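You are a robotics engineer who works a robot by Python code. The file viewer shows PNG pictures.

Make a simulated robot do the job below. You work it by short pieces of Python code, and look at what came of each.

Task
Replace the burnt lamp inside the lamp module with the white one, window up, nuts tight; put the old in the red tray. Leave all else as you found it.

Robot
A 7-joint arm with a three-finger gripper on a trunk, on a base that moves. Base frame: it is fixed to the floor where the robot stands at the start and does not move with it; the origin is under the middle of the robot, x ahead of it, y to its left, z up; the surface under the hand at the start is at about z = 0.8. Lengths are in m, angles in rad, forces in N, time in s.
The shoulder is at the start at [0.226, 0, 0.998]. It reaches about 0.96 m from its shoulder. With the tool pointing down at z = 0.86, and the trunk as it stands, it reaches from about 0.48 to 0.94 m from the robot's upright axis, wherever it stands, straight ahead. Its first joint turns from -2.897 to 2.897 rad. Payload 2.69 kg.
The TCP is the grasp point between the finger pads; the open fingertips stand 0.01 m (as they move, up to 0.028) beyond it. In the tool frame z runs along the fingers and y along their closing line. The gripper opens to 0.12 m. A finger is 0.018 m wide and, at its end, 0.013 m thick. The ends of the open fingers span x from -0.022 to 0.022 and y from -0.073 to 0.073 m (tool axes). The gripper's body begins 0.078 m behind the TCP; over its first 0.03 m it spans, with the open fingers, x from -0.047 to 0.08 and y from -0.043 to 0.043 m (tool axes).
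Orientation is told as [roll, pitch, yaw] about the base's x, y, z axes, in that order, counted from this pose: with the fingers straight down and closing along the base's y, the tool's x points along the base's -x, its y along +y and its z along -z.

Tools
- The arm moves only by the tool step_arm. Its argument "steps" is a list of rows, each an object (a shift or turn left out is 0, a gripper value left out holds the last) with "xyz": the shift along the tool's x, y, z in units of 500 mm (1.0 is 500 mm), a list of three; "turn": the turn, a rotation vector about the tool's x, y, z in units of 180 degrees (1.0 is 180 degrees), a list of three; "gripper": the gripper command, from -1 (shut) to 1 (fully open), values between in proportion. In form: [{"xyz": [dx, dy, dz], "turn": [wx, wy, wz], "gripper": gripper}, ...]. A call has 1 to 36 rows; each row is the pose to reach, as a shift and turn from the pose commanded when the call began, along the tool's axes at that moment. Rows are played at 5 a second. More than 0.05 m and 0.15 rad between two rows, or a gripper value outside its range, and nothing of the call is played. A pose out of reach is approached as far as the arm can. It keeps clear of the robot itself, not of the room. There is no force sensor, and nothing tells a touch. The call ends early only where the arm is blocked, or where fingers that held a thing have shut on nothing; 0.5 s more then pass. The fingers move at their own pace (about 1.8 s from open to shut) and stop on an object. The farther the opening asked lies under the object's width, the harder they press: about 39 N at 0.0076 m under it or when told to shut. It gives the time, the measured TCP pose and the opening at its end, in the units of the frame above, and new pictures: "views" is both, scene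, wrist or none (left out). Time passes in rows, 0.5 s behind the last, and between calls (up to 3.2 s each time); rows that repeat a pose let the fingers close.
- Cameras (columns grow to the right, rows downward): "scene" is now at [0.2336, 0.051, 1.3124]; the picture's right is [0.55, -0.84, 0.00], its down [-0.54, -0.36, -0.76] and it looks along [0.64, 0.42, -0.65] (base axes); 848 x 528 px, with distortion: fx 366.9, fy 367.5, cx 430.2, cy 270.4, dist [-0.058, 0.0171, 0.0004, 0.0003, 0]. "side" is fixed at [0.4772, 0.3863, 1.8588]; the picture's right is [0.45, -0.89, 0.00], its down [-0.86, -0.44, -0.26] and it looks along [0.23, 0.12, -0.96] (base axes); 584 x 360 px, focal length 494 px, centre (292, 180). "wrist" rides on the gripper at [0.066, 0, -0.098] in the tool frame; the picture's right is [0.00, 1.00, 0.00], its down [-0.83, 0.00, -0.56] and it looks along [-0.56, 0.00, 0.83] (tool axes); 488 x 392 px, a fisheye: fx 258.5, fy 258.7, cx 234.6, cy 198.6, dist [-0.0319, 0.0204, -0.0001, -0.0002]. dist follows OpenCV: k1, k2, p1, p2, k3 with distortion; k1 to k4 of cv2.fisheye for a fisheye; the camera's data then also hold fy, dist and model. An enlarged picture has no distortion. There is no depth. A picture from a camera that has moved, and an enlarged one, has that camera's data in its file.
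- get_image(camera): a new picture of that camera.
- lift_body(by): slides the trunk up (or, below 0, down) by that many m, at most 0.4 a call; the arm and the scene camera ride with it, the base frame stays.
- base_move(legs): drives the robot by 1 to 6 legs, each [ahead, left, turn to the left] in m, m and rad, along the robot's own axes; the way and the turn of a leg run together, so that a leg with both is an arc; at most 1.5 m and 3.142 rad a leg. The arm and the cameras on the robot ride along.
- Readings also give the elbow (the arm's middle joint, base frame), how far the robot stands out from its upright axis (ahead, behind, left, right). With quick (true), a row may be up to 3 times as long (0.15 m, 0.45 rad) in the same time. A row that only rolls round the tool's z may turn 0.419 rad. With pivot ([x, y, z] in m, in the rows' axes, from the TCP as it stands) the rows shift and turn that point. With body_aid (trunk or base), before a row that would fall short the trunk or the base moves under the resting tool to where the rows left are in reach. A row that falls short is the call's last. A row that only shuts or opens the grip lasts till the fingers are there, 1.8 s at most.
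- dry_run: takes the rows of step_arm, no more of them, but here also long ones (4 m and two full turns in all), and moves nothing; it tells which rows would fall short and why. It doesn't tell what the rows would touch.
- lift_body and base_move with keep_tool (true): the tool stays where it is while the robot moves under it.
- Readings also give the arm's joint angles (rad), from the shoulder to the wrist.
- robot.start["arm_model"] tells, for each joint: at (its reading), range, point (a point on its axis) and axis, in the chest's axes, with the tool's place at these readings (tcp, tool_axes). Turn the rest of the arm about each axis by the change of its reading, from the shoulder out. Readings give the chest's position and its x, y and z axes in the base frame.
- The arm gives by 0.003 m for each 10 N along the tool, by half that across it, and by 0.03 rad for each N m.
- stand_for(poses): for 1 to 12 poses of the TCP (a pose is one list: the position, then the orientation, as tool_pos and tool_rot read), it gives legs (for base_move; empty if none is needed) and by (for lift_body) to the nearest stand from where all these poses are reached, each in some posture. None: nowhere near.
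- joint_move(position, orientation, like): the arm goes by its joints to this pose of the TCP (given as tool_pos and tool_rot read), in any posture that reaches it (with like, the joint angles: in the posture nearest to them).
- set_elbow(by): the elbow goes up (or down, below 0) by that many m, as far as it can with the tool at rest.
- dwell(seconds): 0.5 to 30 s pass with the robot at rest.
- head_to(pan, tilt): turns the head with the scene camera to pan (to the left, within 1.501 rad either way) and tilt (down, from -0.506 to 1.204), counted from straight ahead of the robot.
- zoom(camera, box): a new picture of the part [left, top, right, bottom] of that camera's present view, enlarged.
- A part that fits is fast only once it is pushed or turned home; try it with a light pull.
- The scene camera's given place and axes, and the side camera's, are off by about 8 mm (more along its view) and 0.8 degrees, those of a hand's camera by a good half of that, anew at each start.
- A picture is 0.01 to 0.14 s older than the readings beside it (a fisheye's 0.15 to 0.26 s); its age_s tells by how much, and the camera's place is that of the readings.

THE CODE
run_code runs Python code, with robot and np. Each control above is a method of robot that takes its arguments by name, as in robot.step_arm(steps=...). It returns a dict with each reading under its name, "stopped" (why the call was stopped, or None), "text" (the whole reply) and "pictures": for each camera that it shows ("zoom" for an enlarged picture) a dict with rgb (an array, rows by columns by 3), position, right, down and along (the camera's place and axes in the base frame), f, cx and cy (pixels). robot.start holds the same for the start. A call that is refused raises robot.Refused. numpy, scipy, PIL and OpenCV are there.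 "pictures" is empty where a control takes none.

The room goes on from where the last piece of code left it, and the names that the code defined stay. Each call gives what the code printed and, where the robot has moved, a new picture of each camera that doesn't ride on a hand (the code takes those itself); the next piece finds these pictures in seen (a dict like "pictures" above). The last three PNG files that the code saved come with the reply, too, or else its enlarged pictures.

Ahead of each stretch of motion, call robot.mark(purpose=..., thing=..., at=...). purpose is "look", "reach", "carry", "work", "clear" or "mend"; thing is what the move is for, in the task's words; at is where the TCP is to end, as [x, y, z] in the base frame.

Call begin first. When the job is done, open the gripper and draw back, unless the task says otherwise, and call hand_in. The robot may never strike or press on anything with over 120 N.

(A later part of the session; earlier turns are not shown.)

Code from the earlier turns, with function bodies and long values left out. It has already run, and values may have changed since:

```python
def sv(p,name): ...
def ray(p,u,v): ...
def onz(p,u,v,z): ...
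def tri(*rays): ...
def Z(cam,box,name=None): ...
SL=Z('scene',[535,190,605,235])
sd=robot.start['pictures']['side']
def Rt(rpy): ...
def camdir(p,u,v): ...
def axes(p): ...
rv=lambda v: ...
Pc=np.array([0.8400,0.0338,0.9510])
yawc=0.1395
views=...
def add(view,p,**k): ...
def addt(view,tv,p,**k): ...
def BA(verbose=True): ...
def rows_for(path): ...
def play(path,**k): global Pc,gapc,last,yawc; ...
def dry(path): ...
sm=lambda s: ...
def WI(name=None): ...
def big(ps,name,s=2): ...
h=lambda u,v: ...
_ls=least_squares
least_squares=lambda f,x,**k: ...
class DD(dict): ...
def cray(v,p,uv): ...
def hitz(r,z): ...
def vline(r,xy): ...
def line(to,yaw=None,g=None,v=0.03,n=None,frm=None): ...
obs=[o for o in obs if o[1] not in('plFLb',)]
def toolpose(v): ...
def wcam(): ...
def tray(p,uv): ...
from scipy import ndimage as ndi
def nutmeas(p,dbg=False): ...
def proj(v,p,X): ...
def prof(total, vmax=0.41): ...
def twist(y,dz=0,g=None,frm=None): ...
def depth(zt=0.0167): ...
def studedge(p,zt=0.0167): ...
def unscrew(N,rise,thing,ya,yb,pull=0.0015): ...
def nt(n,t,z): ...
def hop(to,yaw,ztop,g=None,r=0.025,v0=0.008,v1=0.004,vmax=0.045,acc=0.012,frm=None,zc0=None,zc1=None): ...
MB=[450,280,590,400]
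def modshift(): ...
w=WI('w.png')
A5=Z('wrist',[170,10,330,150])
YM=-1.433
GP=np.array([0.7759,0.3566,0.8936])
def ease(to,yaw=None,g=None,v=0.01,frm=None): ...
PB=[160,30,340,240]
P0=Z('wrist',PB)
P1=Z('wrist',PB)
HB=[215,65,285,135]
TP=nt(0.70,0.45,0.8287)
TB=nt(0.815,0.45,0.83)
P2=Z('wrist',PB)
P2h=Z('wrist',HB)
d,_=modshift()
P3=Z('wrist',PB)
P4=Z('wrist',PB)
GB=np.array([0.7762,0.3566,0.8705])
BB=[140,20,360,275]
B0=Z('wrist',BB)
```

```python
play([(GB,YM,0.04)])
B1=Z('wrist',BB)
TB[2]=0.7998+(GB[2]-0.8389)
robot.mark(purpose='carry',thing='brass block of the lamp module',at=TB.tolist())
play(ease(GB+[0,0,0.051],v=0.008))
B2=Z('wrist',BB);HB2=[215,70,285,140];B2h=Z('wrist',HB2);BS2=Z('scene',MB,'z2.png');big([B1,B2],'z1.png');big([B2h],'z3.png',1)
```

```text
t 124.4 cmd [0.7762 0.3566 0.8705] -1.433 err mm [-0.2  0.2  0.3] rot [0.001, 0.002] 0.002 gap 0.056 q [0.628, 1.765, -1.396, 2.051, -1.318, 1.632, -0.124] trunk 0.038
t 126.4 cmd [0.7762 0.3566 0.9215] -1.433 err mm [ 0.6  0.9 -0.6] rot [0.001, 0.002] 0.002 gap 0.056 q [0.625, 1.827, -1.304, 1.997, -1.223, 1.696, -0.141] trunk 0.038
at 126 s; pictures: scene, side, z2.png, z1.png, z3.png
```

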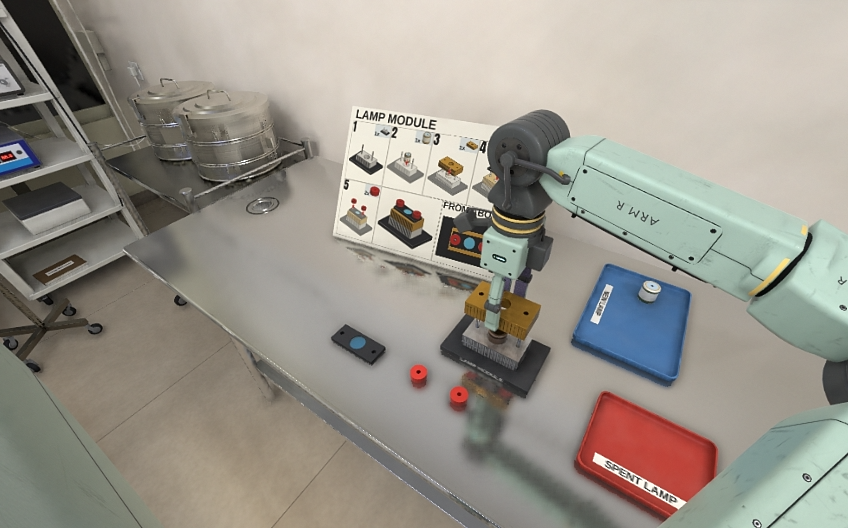

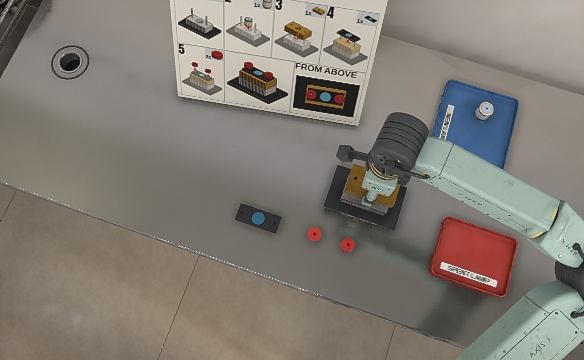

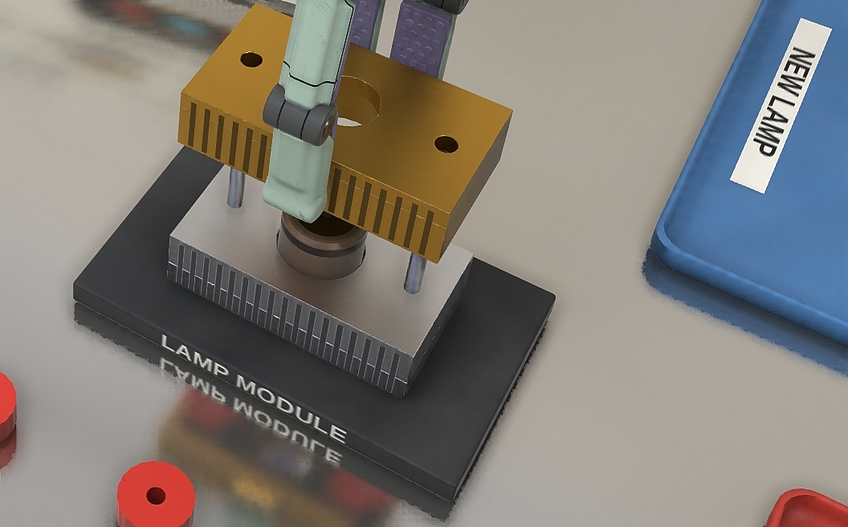

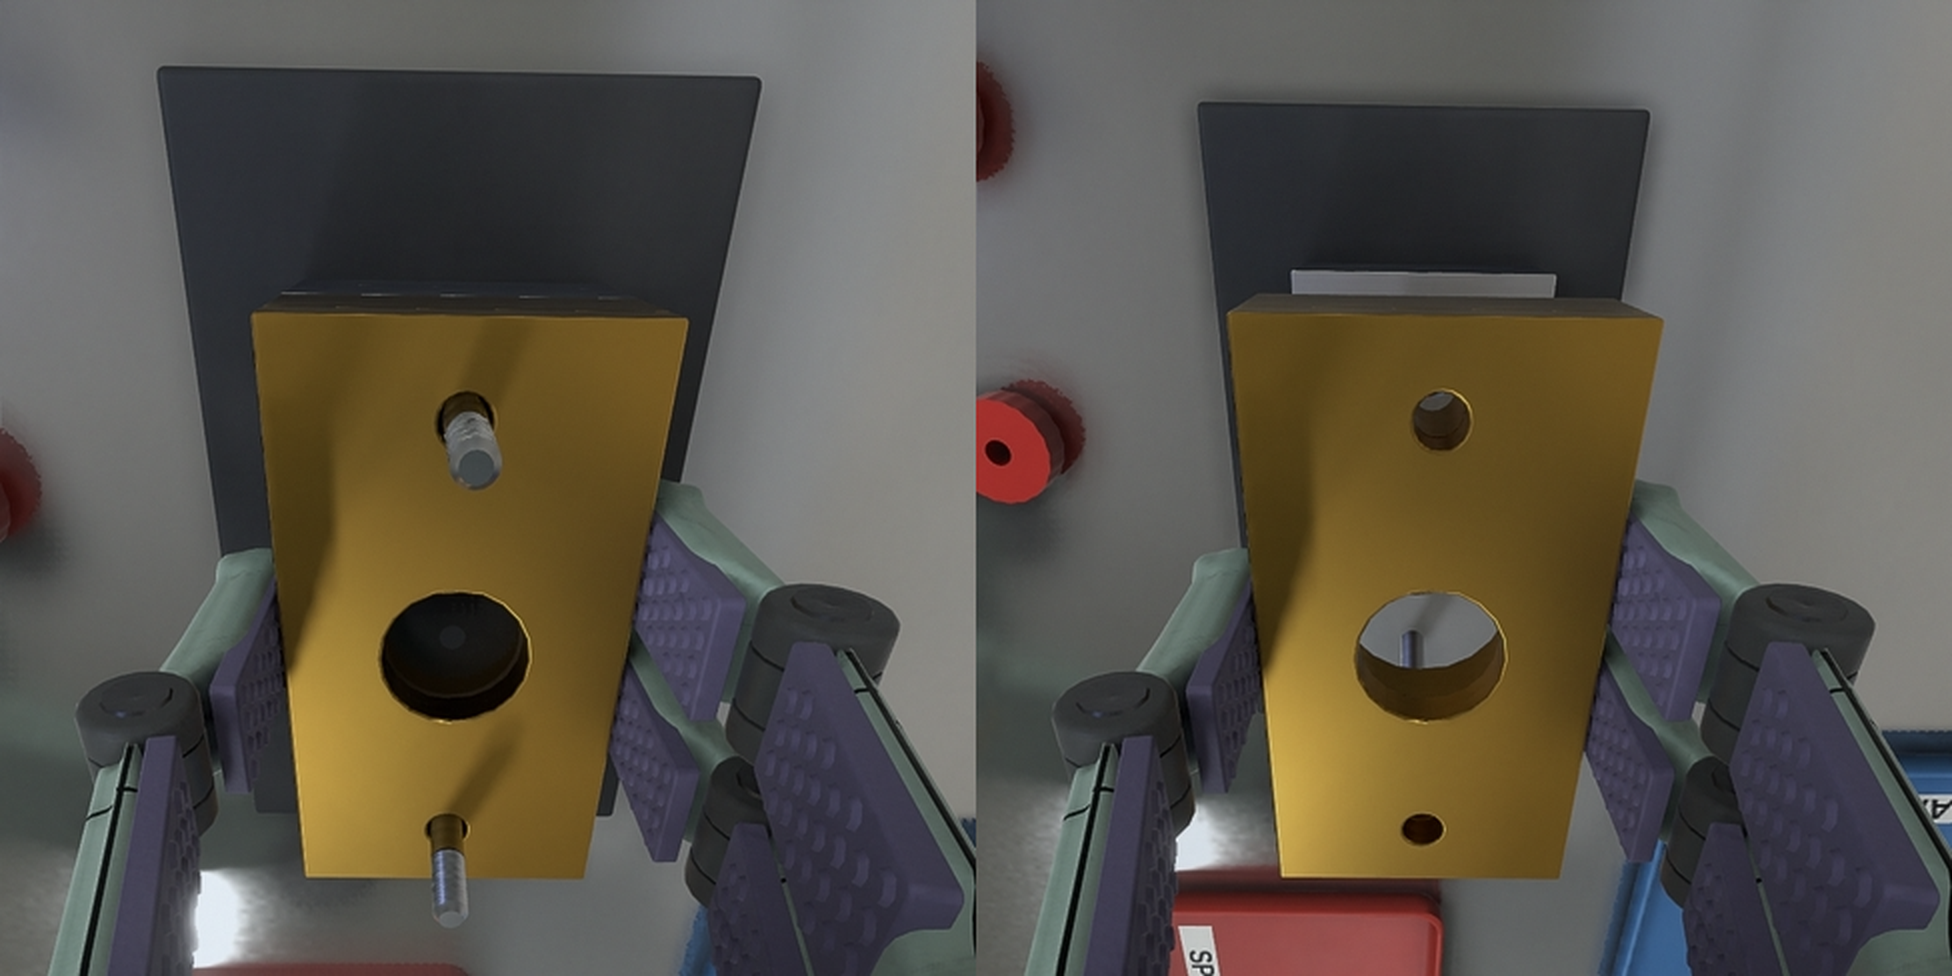

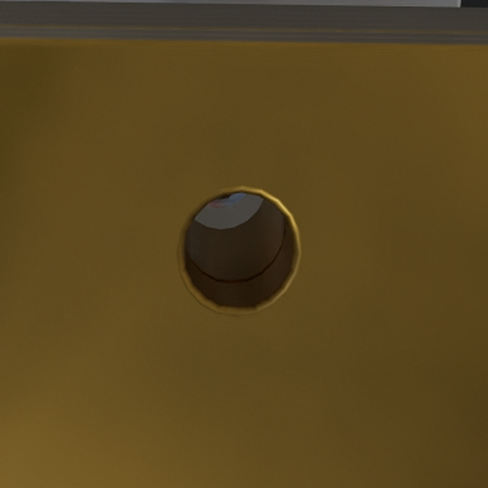

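```python
TB=nt(0.805,0.45,TB[2])
robot.mark(purpose='carry',thing='brass block of the lamp module',at=TB.tolist())
play(hop(TB,YM,0.955,r=0.024))
B3=Z('wrist',BB);LB=[470,300,530,360];LS=Z('scene',LB,'z2.png')
robot.mark(purpose='clear',thing='brass block of the lamp module',at=TB.tolist())
play([(Pc.copy(),yawc,0.076)])
B4_=Z('wrist',BB)
HL=np.array([0.7761,0.3566,0.90])
robot.mark(purpose='reach',thing='burnt lamp',at=HL.tolist())
p=hop(HL,YM,0.945,r=0.022);p=[(x,y,0.046 if x[2]>0.88 else None) for x,y,_ in p]
play(p)
views['w7']=('wrist',Pc.copy(),Rt([0,0,yawc]))
A7=Z('wrist',[165,25,325,150]);B7=Z('wrist',[180,100,320,230]);big([A7,B7],'z1.png');big([B3,B4_],'z3.png',1)
```

```text
t 129.7 cmd [0.7343 0.5579 0.8314] -1.433 err mm [-2.3  0.1 -0.6] rot [0.001, 0.002] 0.003 gap 0.056 q [0.052, 1.789, -1.593, 1.684, -1.358, 1.524, 0.052] trunk 0.038
t 130.5 cmd [0.7343 0.5579 0.8314] -1.433 err mm [-2.2 -0.  -0.5] rot [0.001, 0.002] 0.003 gap 0.0756 q [0.052, 1.787, -1.593, 1.684, -1.358, 1.522, 0.052] trunk 0.038
t 133.8 cmd [0.7761 0.3566 0.9   ] -1.433 err mm [-1.4  1.7 -1.6] rot [0.001, 0.002] 0.002 gap 0.0455 q [0.632, 1.813, -1.347, 2.026, -1.255, 1.656, -0.134] trunk 0.038
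at 134 s; pictures: scene, side, z2.png, z1.png, z3.png
```

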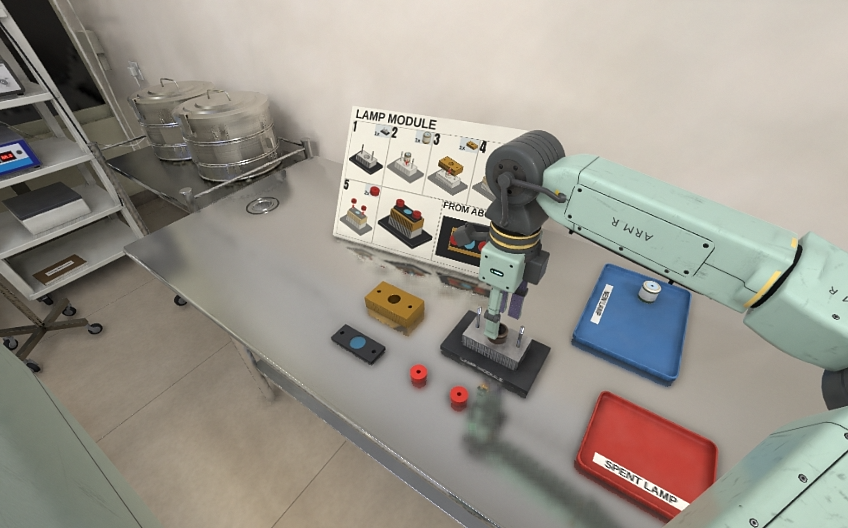

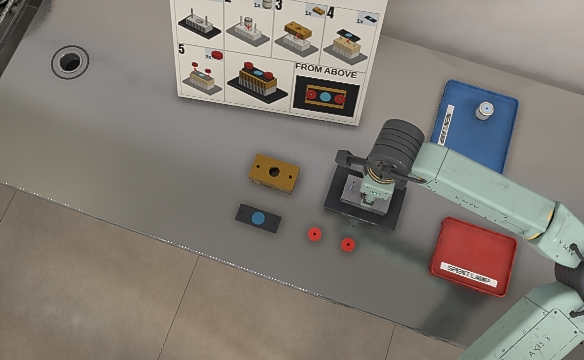

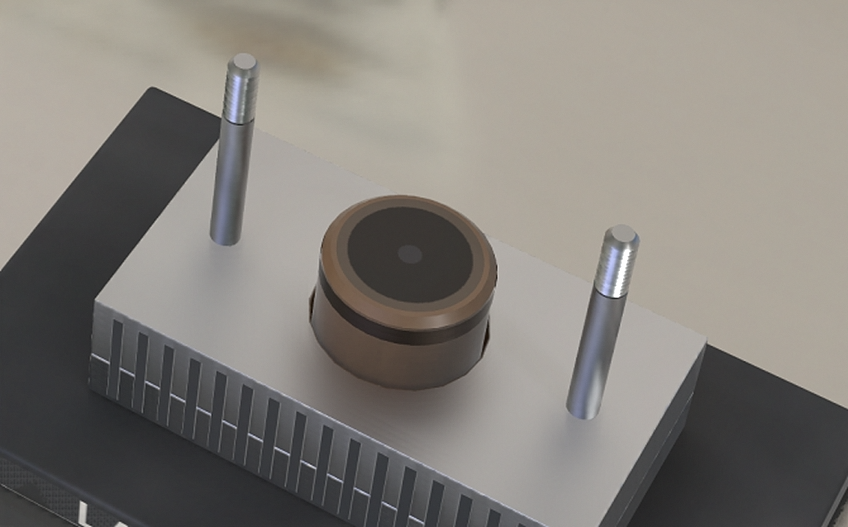

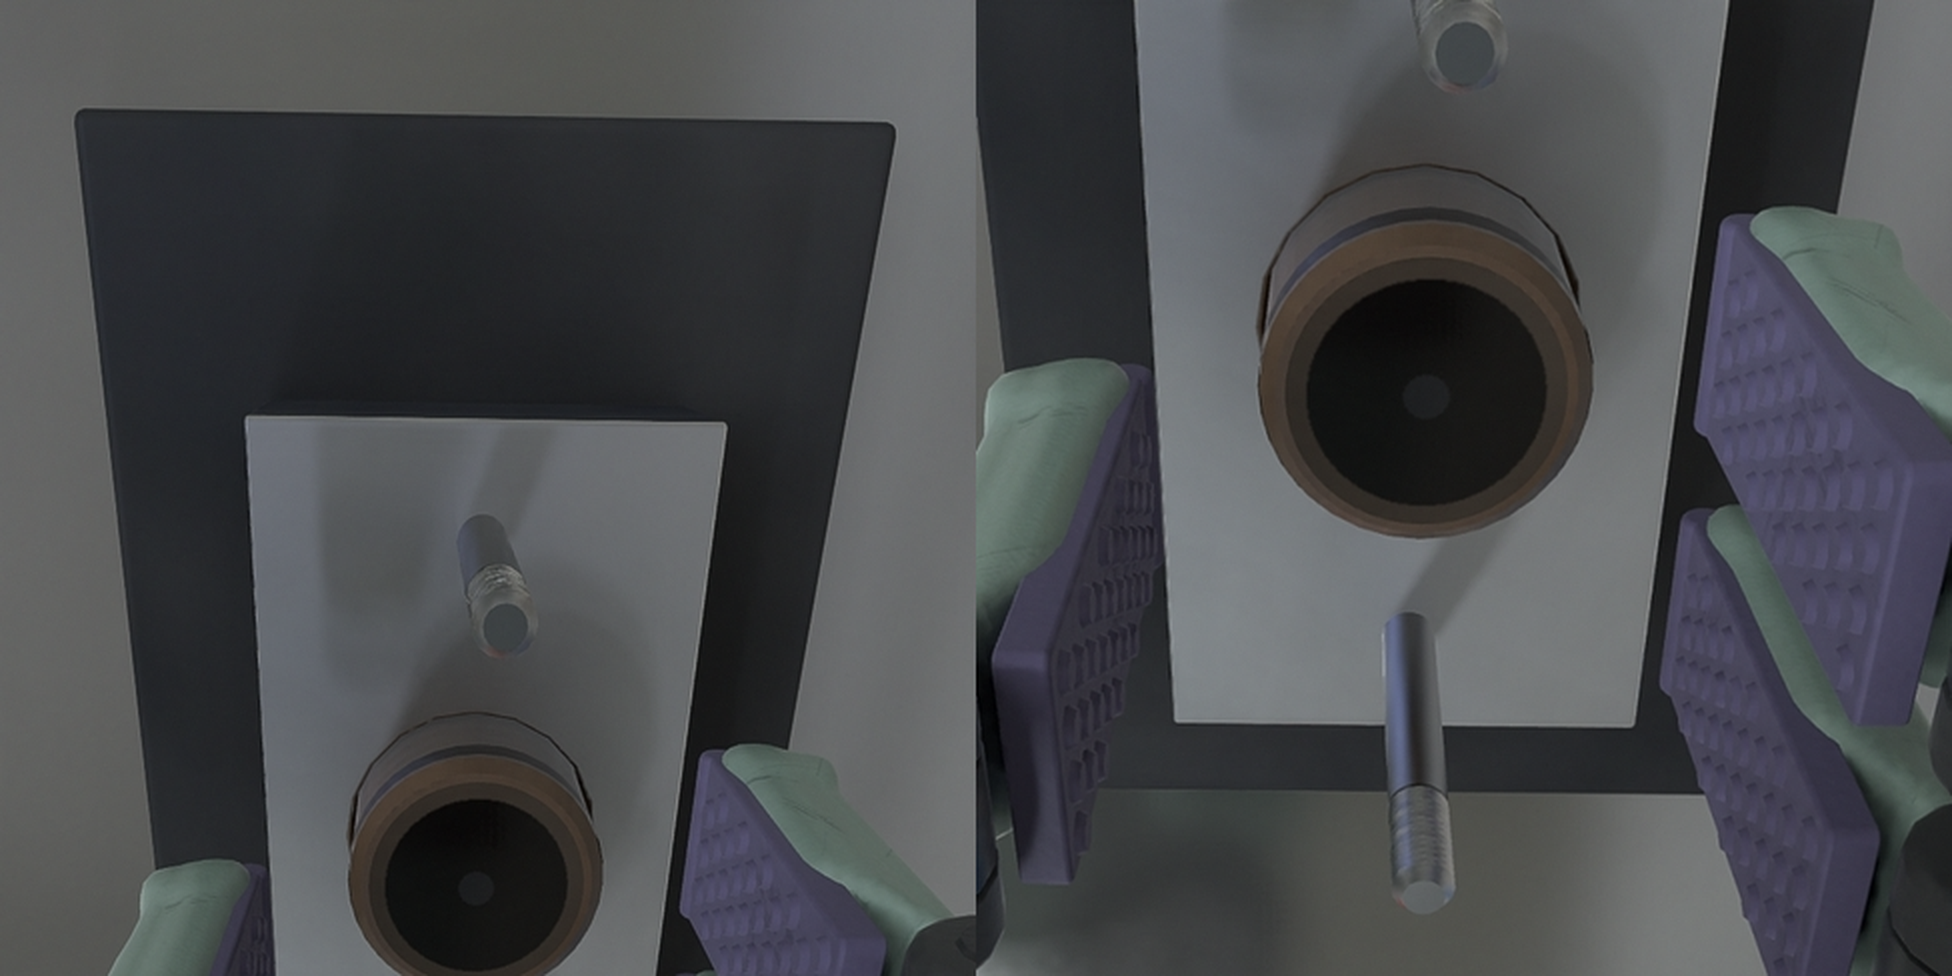

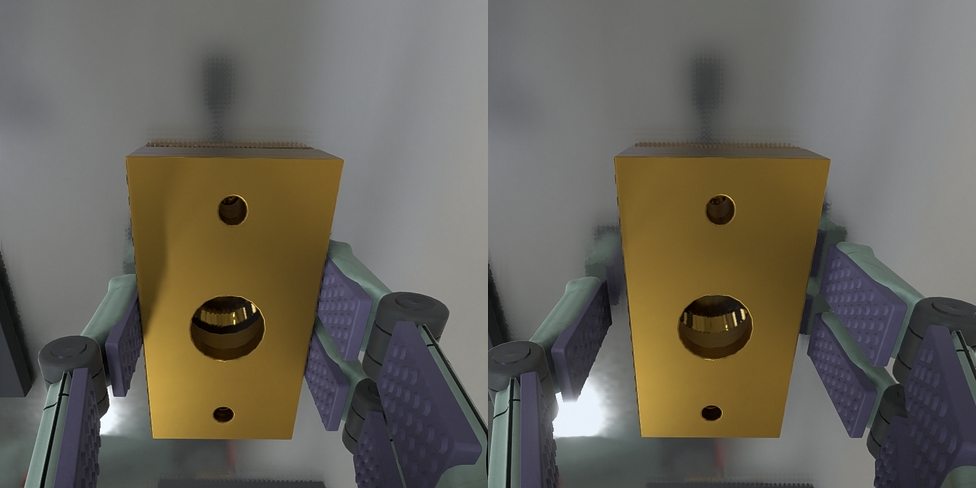

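```python
add('w7',A7,baseFL=h(76,110),baseBL=h(896,124),midFL=h(245,415),midBL=h(728,423),stL=h(505.5,627.5),old=h(475.5,888))
add('w7',B7,stL=h(1465,53),stR=h(1424,896),old=h(1427,396.5),midFR=h(1175,722),midBR=h(1635,727))
add('sc1',LS,stL=(244.5,61),stR=(623,233),old=(410,254),midFL=(94,298),midBR=(707,342),baseBL=(151,86))
add('w6',B0,baseFL=h(160,71),baseBL=h(756,82),stL=h(474,466),stR=h(450,911),old=h(450.5,634),baseFR=h(257,809),baseBR=h(610,813))
add('w5',w if False else A5,) 
Q,C=BA(False)
for k in ['m_wrist','v_w5','v_w6','v_w7','t_45','stL','stR','old','midFR','midFL','midBR','midBL','baseFR','lamp','bl1','rl1']: print(k,Q[k])
p,R=toolpose('w7')
for k in ['stL','stR','old']:print(k,R.T@(Q[k]-p))
print('seat centre',np.mean([Q[k] for k in ['midFR','midFL','midBR','midBL']],0),(Q['stL']+Q['stR'])/2)
zt=Q['old'][2]-0.002
print('dia',np.linalg.norm(hitz(cray('w7',B7,h(1259,385)),zt)-hitz(cray('w7',B7,h(1593,385)),zt)),'bore',np.linalg.norm(hitz(cray('w7',B7,h(1256,325)),.8389)-hitz(cray('w7',B7,h(1583,325)),.8389)))
zl=Q['lamp'][2];print('new dia',np.linalg.norm(hitz(cray('sc0',SL,(335,212)),zl-.002)-hitz(cray('sc0',SL,(492,229)),zl-.002)))
u=(C['sc0'][0]-Q['lamp'])[:2];u/=np.linalg.norm(u)
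print('new bottom',vline(cray('sc0',SL,(372,381)),Q['lamp'][:2]+u*0.0155))
print('red centre',hitz(cray('side',sd,(473,256)),0.81))
Z('scene',[620,265,680,315],'z1.png');
```

```text
m_wrist [-0.0071  0.0076 -0.0018  0.002   0.0064 -0.0044]
v_w5 [ 0.0004 -0.0006  0.      0.      0.0025 -0.0035]
v_w6 [ 0.0001  0.0005  0.0009 -0.0009 -0.001   0.0043]
v_w7 [-0.0009 -0.0004  0.0005  0.0002  0.0006  0.0033]
t_45 [0.0229 0.0272]
stL [0.7711 0.3928 0.8863]
stR [0.7811 0.3197 0.8861]
old [0.7761 0.3561 0.8562]
midFR [0.7556 0.3034 0.8387]
midFL [0.742  0.4018 0.8387]
midBR [0.8107 0.31   0.8368]
midBL [0.7609 0.4151 0.999 ]
baseFR [0.7379 0.2712 0.8115]
lamp [1.0752 0.2005 0.8375]
bl1 [1.0644 0.2767 0.8038]
rl1 [0.7231 0.1541 0.8034]
stL [0.0367 0.0011 0.0142]
stR [-0.037   0.0007  0.0144]
old [-0.0003  0.0009  0.0443]
seat centre [0.7673 0.3576 0.8783] [0.7761 0.3562 0.8862]
dia 0.032092965928123995 bore 0.03390833894031674
new dia 0.032489107136301376
new bottom [1.0601 0.197  0.8043]
red centre [0.7625 0.1016 0.81  ]
at 134 s; pictures: z1.png
```

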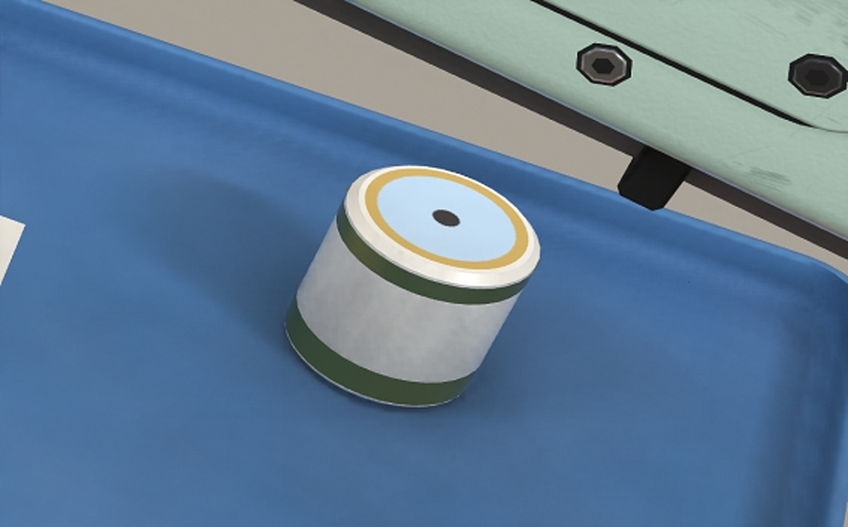

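```python
obs=[o for o in obs if o[1] not in('midBR','midBL')]
GL=np.array([0.7763,0.3563,0.8690])
robot.mark(purpose='reach',thing='burnt lamp',at=GL.tolist())
play(ease(GL))
LB2=[195,110,300,215];O0=Z('wrist',LB2)
play([(GL,YM,0.026)])
O1=Z('wrist',LB2);O1b=Z('wrist',BB)
RT=np.array([0.772,0.103,0.850])
robot.mark(purpose='carry',thing='burnt lamp',at=RT.tolist())
play(ease(GL+[0,0,0.022],v=0.008))
O2=Z('wrist',LB2);O2b=Z('wrist',BB);big([O0,O1,O2],'z1.png',1);OS2=Z('scene',MB,'z2.png')
```

```text
t 135.1 cmd [0.7763 0.3563 0.869 ] -1.433 err mm [-0.3 -0.3  0.2] rot [0.001, 0.002] 0.002 gap 0.0455 q [0.635, 1.778, -1.407, 2.056, -1.311, 1.614, -0.126] trunk 0.038
t 136.3 cmd [0.7763 0.3563 0.869 ] -1.433 err mm [-0.3 -0.3  0.2] rot [0.001, 0.002] 0.002 gap 0.0304 q [0.635, 1.778, -1.407, 2.056, -1.311, 1.614, -0.126] trunk 0.038
t 137.5 cmd [0.7763 0.3563 0.891 ] -1.433 err mm [ 0.2 -0.6 -0.3] rot [-0.001, 0.002] 0.002 gap 0.0304 q [0.634, 1.805, -1.365, 2.032, -1.269, 1.644, -0.138] trunk 0.038
at 138 s; pictures: scene, side, z1.png, z2.png
```

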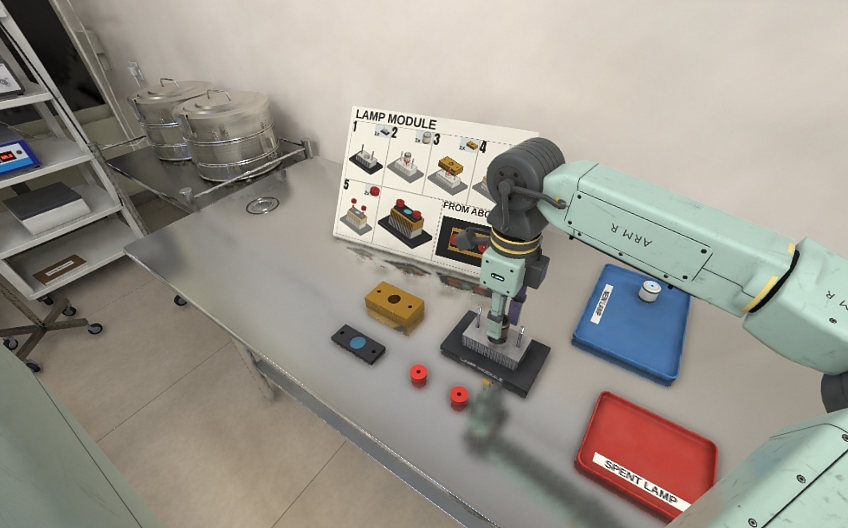

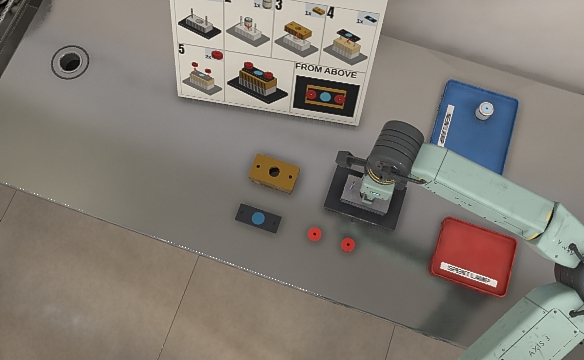

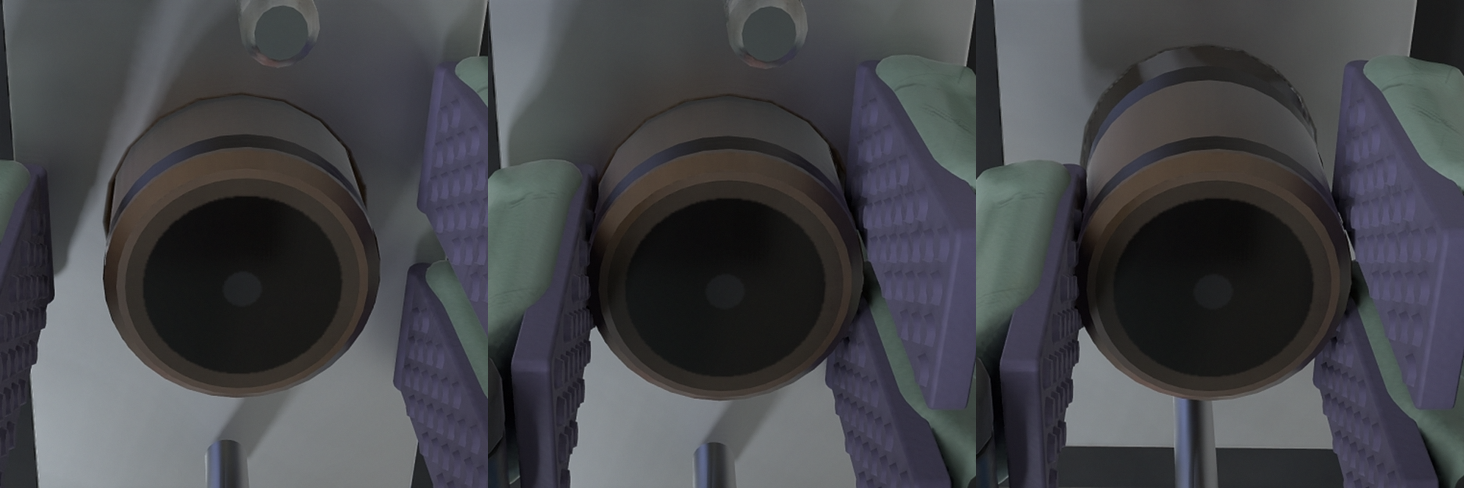

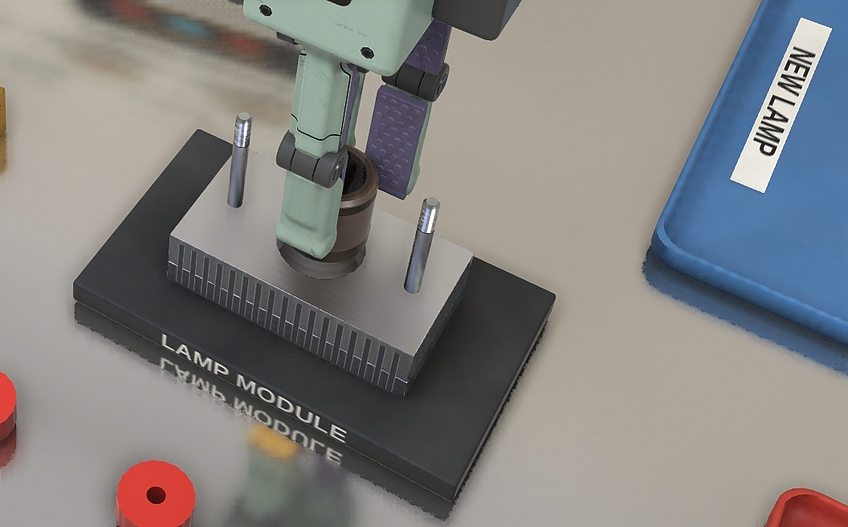

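```python
p=hop(RT,YM,0.965,r=0.022);dry(p)
HN=np.array([1.0752,0.2005,0.885])
dry([(RT,YM,None)]+hop(HN,YM,0.92,r=0.025,frm=(RT,YM))+[(HN-[0,0,0.036],YM,None),(HN+[0,0,0.06],YM,None)])
play(p)
O3=Z('wrist',LB2);ES=Z('scene',LB,'z2.png')
robot.mark(purpose='clear',thing='burnt lamp',at=RT.tolist())
play([(Pc.copy(),yawc,0.052)])
O4=Z('wrist',LB2)
robot.mark(purpose='reach',thing='white lamp',at=HN.tolist())
play(hop(HN,YM,0.915,r=0.025))
views['w8']=('wrist',Pc.copy(),Rt([0,0,yawc]))
A8=Z('wrist',LB2);big([O3,O4,A8],'z1.png',1);w=WI('w.png')
```

```text
every row is in reach
every row is in reach
t 141.2 cmd [0.772 0.103 0.85 ] -1.433 err mm [-1.1  0.1  0.1] rot [-0.001, 0.002] 0.002 gap 0.0304 q [1.389, 1.71, -1.367, 2.288, -1.33, 1.628, -0.649] trunk 0.038
t 142.0 cmd [0.772 0.103 0.85 ] -1.433 err mm [-1.1  0.2  0.1] rot [0.001, 0.002] 0.002 gap 0.0525 q [1.389, 1.709, -1.367, 2.288, -1.33, 1.628, -0.648] trunk 0.038
t 145.2 cmd [1.0752 0.2005 0.885 ] -1.433 err mm [-0.5 -0.7  0.1] rot [0.001, 0.002] 0.002 gap 0.0518 q [0.536, 1.765, -1.545, 0.979, -1.421, 1.698, -1.114] trunk 0.038
at 145 s; pictures: scene, side, z2.png, z1.png, w.png
```

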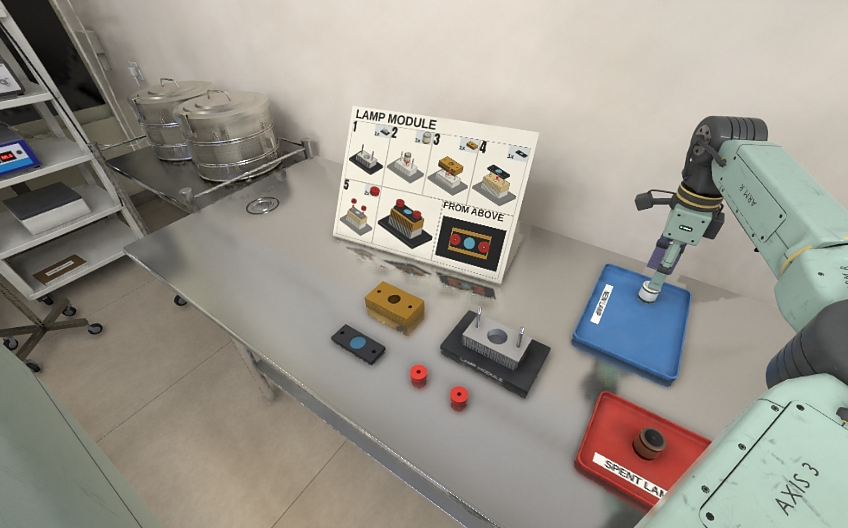

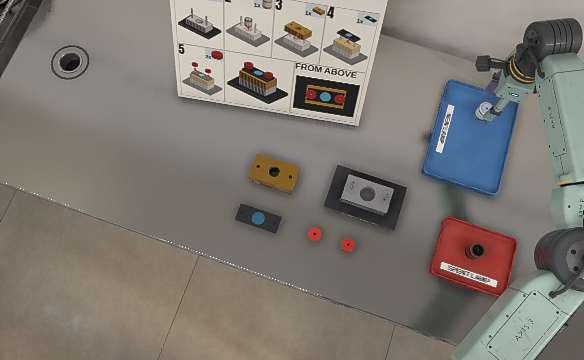

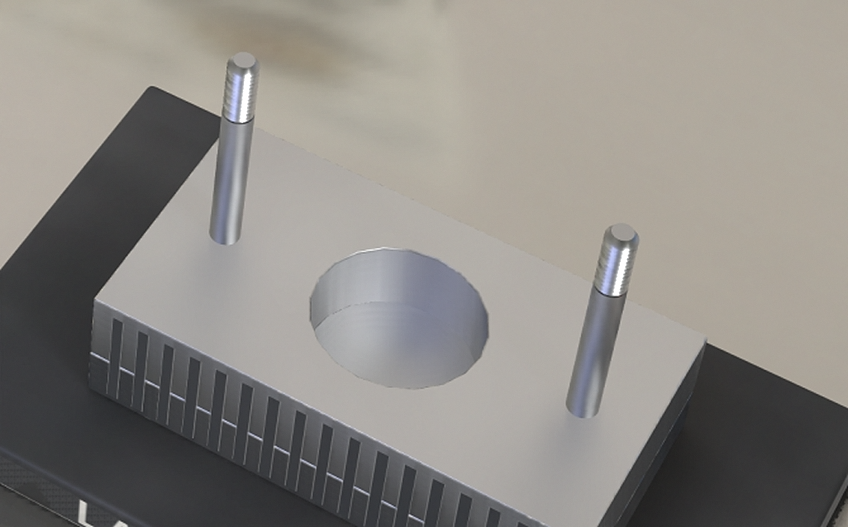

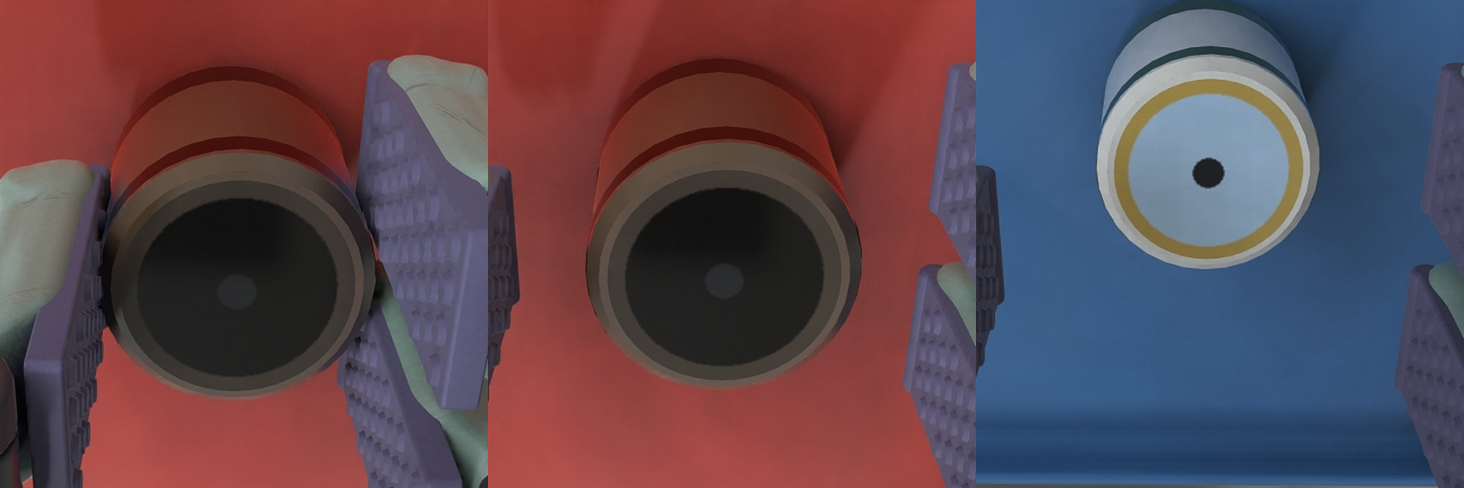

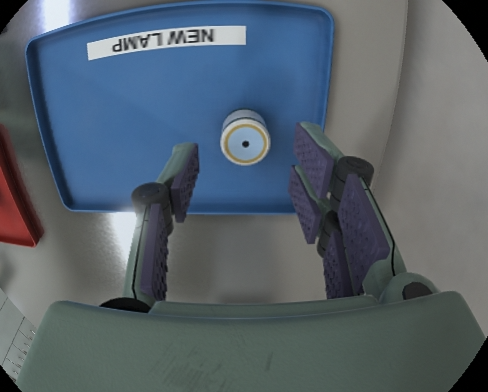

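```python
def circ(p,c0,r0,r1,ch,sign,z):
    im=p['rgb'].astype(float);g=ndi.gaussian_filter(im@np.array(ch,float),1.0);pts=[]
    for a in np.linspace(0,2*np.pi,90,endpoint=False):
        t=np.arange(r0,r1,0.2);X=c0[0]+t*np.cos(a);Y=c0[1]+t*np.sin(a)*0.91
        v=ndi.map_coordinates(g,[Y,X],order=3);i=np.argmax(sign*np.gradient(v));pts.append(hitz(tray(p,(X[i],Y[i])),z)[:2])
    pts=np.array(pts);s=_ls(lambda x:(np.linalg.norm(pts-x[:2],axis=1)-x[2])*1e4,[*pts.mean(0),0.01],loss='soft_l1')
    return s.x,np.median(abs(s.fun))/10
print('O0',circ(O0,(243,285),92,107,[1,0,0],1,0.0132))
print('O1',circ(O1,(237,287),92,107,[1,0,0],1,0.0132))
o2=circ(O2,(237,287),92,107,[1,0,0],1,0.0132);print('O2',o2)
print('O4',circ(O4,(236,277),92,107,[1,0,0],1,0.0132))
o7=circ(B7,h(1427,393),54,66,[1,0,0],1,0.0443);print('B7',o7)
n8=circ(A8,(233,170),72,89,[-1,0,1],-1,0.0475);print('A8',n8)
add('w8',A8,lamp=(232.5,172.7))
A8b=Z('wrist',[70,10,270,110],'z1.png');S8=Z('scene',[610,190,740,320],'z2.png')
```

```text
O0 (array([-0.0001,  0.0007,  0.0115]), np.float64(0.019548589581103865))
O1 (array([-0.0005,  0.0001,  0.0116]), np.float64(0.019187283406003897))
O2 (array([-0.0005,  0.0001,  0.0116]), np.float64(0.016508322458756892))
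O4 (array([ 0.0009, -0.0001,  0.0115]), np.float64(0.018805577607839373))
B7 (array([-0.0003,  0.0009,  0.0114]), np.float64(0.0231628201812625))
A8 (array([0.0004, 0.0009, 0.0113]), np.float64(0.016330316869995684))
at 145 s; pictures: z1.png, z2.png
```

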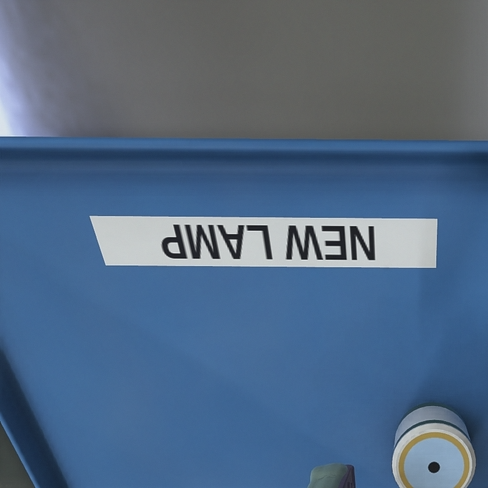

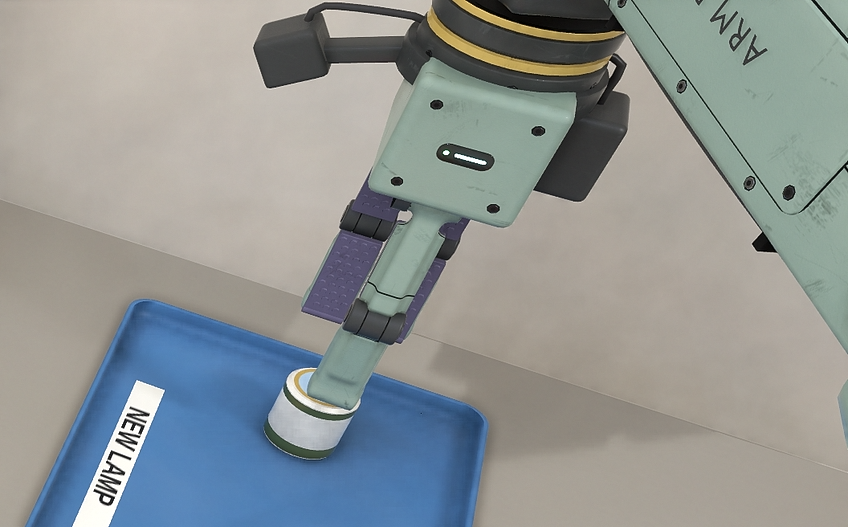

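```python
GN=np.array([1.0759,0.2001,0.8484])
robot.mark(purpose='reach',thing='white lamp',at=GN.tolist())
play(ease(GN))
a=Z('wrist',LB2);c=circ(a,(238,285),88,112,[-1,0,1],-1,0.0132);print(c)
assert np.hypot(*c[0][:2])<0.002
play([(GN,YM,0.026)])
b=Z('wrist',LB2);print(circ(b,(238,285),88,112,[-1,0,1],-1,0.0132))
PL=np.array([0.7766,0.3562,0.891])
robot.mark(purpose='carry',thing='white lamp',at=[0.7766,0.3562,0.869])
play(hop(PL,YM,0.965,r=0.022))
N2=Z('wrist',LB2);N2b=Z('wrist',BB);n2=circ(N2,(238,285),88,112,[-1,0,1],-1,0.0132);print(n2[0]*1000,o2[0]*1000)
big([b,N2,O2],'z1.png',1);big([O2b,N2b],'z3.png');S=Z('scene',MB,'z2.png')
```

```text
t 146.7 cmd [1.0759 0.2001 0.8484] -1.433 err mm [-1.3 -1.4 -0.2] rot [-0.001, 0.002] 0.002 gap 0.0518 q [0.55, 1.717, -1.569, 1.016, -1.445, 1.649, -1.1] trunk 0.038
(array([ 0.0006, -0.    ,  0.0115]), np.float64(0.017490505447462744))
t 147.9 cmd [1.0759 0.2001 0.8484] -1.433 err mm [-1.3 -1.5 -0.1] rot [-0.001, 0.002] 0.002 gap 0.0307 q [0.55, 1.717, -1.569, 1.016, -1.445, 1.649, -1.1] trunk 0.038
(array([-0.0004,  0.0001,  0.0116]), np.float64(0.01945809507756472))
t 152.0 cmd [0.7766 0.3562 0.891 ] -1.433 err mm [-1.2  0.6 -0.7] rot [0.001, 0.002] 0.002 gap 0.0307 q [0.649, 1.89, -1.417, 2.033, -1.216, 1.56, -0.162] trunk 0.038
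[-0.4033  0.0942 11.6274] [-0.4798  0.0741 11.6125]
at 152 s; pictures: scene, side, z1.png, z3.png, z2.png
```

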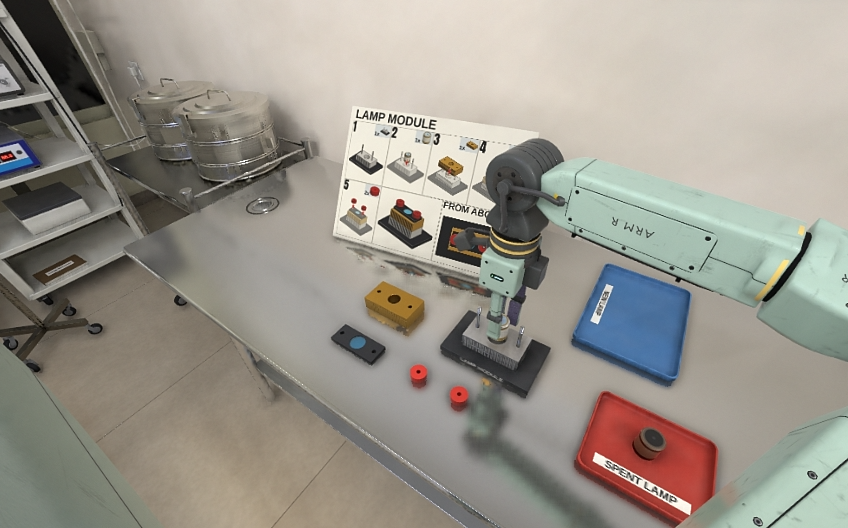

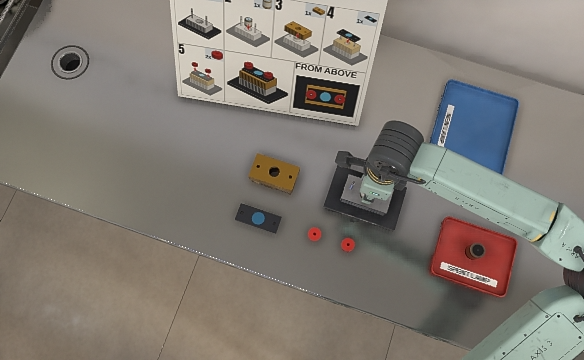

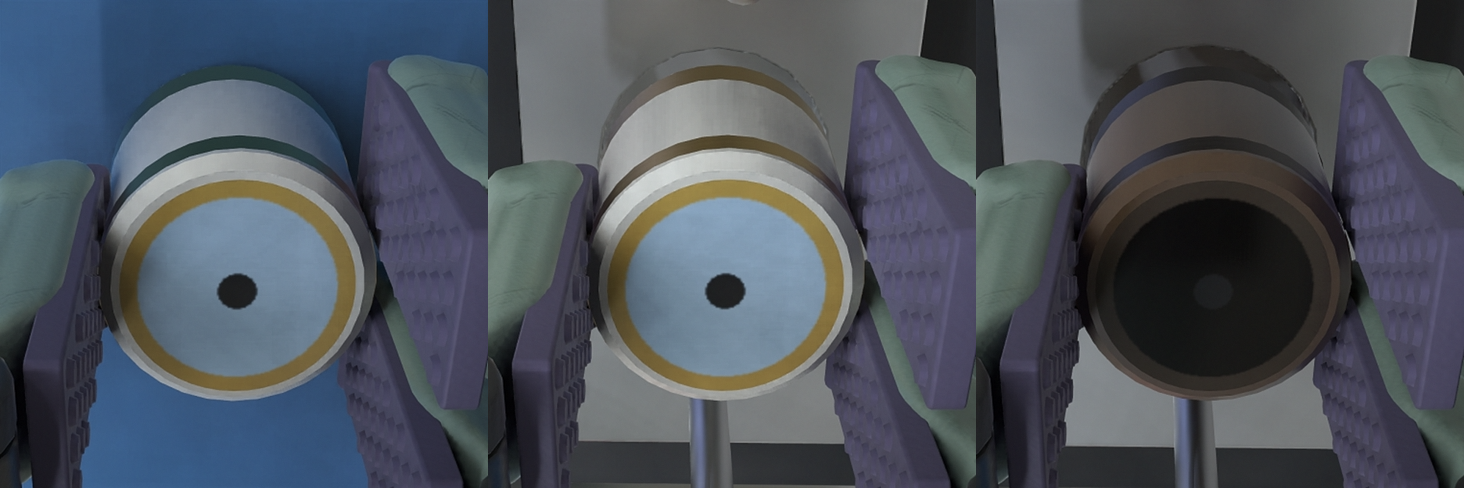

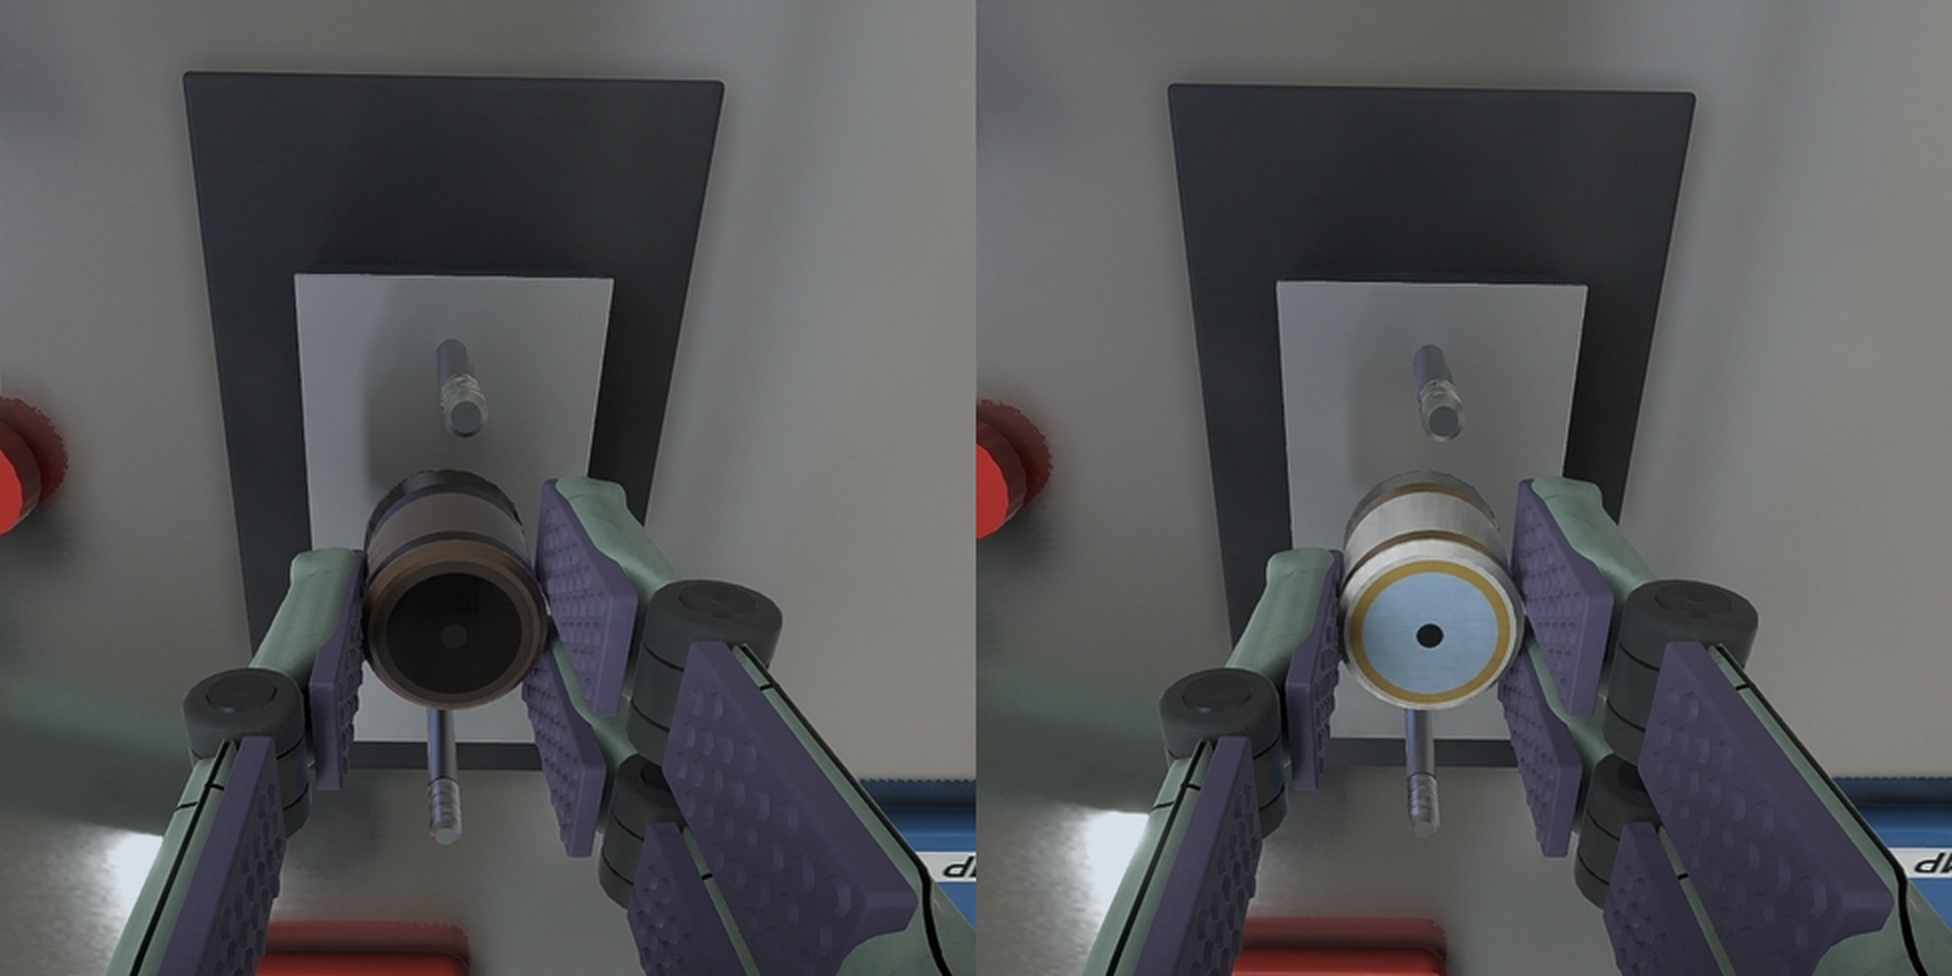

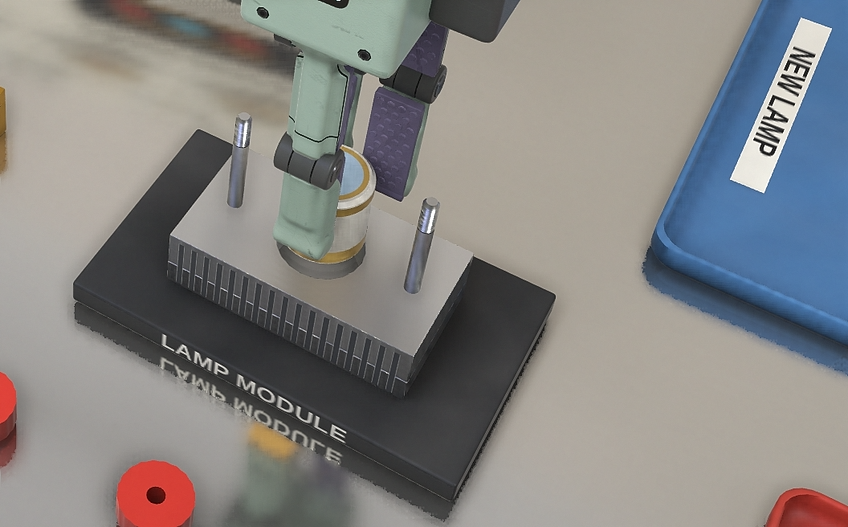

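```python
MCc=np.array([0.7761,0.35625,0]);aM=np.arctan2(0.0100,0.0731)
en=np.array([np.cos(aM),np.sin(aM),0]);et=np.array([-np.sin(aM),np.cos(aM),0])
Q['midBL']=Q['midFL']+en*0.0556
def pnp(p,**k):
    o,Rc=wcam();R_=Rt([0,0,yawc])
    def f(x):
        R=rv(x[3:])@R_;out=[]
        for n,uv in k.items():
            q=R.T@(Q[n]-Pc-x[:3])-o;d=tray(p,uv)[1];out.append((q-d*np.linalg.norm(q))/0.0002)
        return np.r_[np.concatenate(out),x[3:5]/0.002]
    s=_ls(f,np.zeros(6),x_scale=0.001);return s.x,s.cost
print('old',pnp(O2b,baseFL=h(183,72),baseBL=h(725,82),midFL=h(295,274),midBL=h(614,279),stL=h(466,417),stR=h(447,835)))
print('new',pnp(N2b,baseFL=h(1168,85),baseBL=h(1696,93),midFL=h(1277,281),midBL=h(1588,286),stL=h(1443,421),stR=h(1424,828)))
N2c=Z('wrist',BB);big([N2b,N2c],'z1.png');S=Z('scene',LB,'z2.png')
```

```text
old (array([-0.0001, -0.0008, -0.0028, -0.0005, -0.0003,  0.0032]), np.float64(0.8106284144168313))
new (array([-0.0007,  0.0004,  0.0007, -0.0003,  0.0007,  0.0031]), np.float64(0.7752134310915396))
at 152 s; pictures: z1.png, z2.png
```

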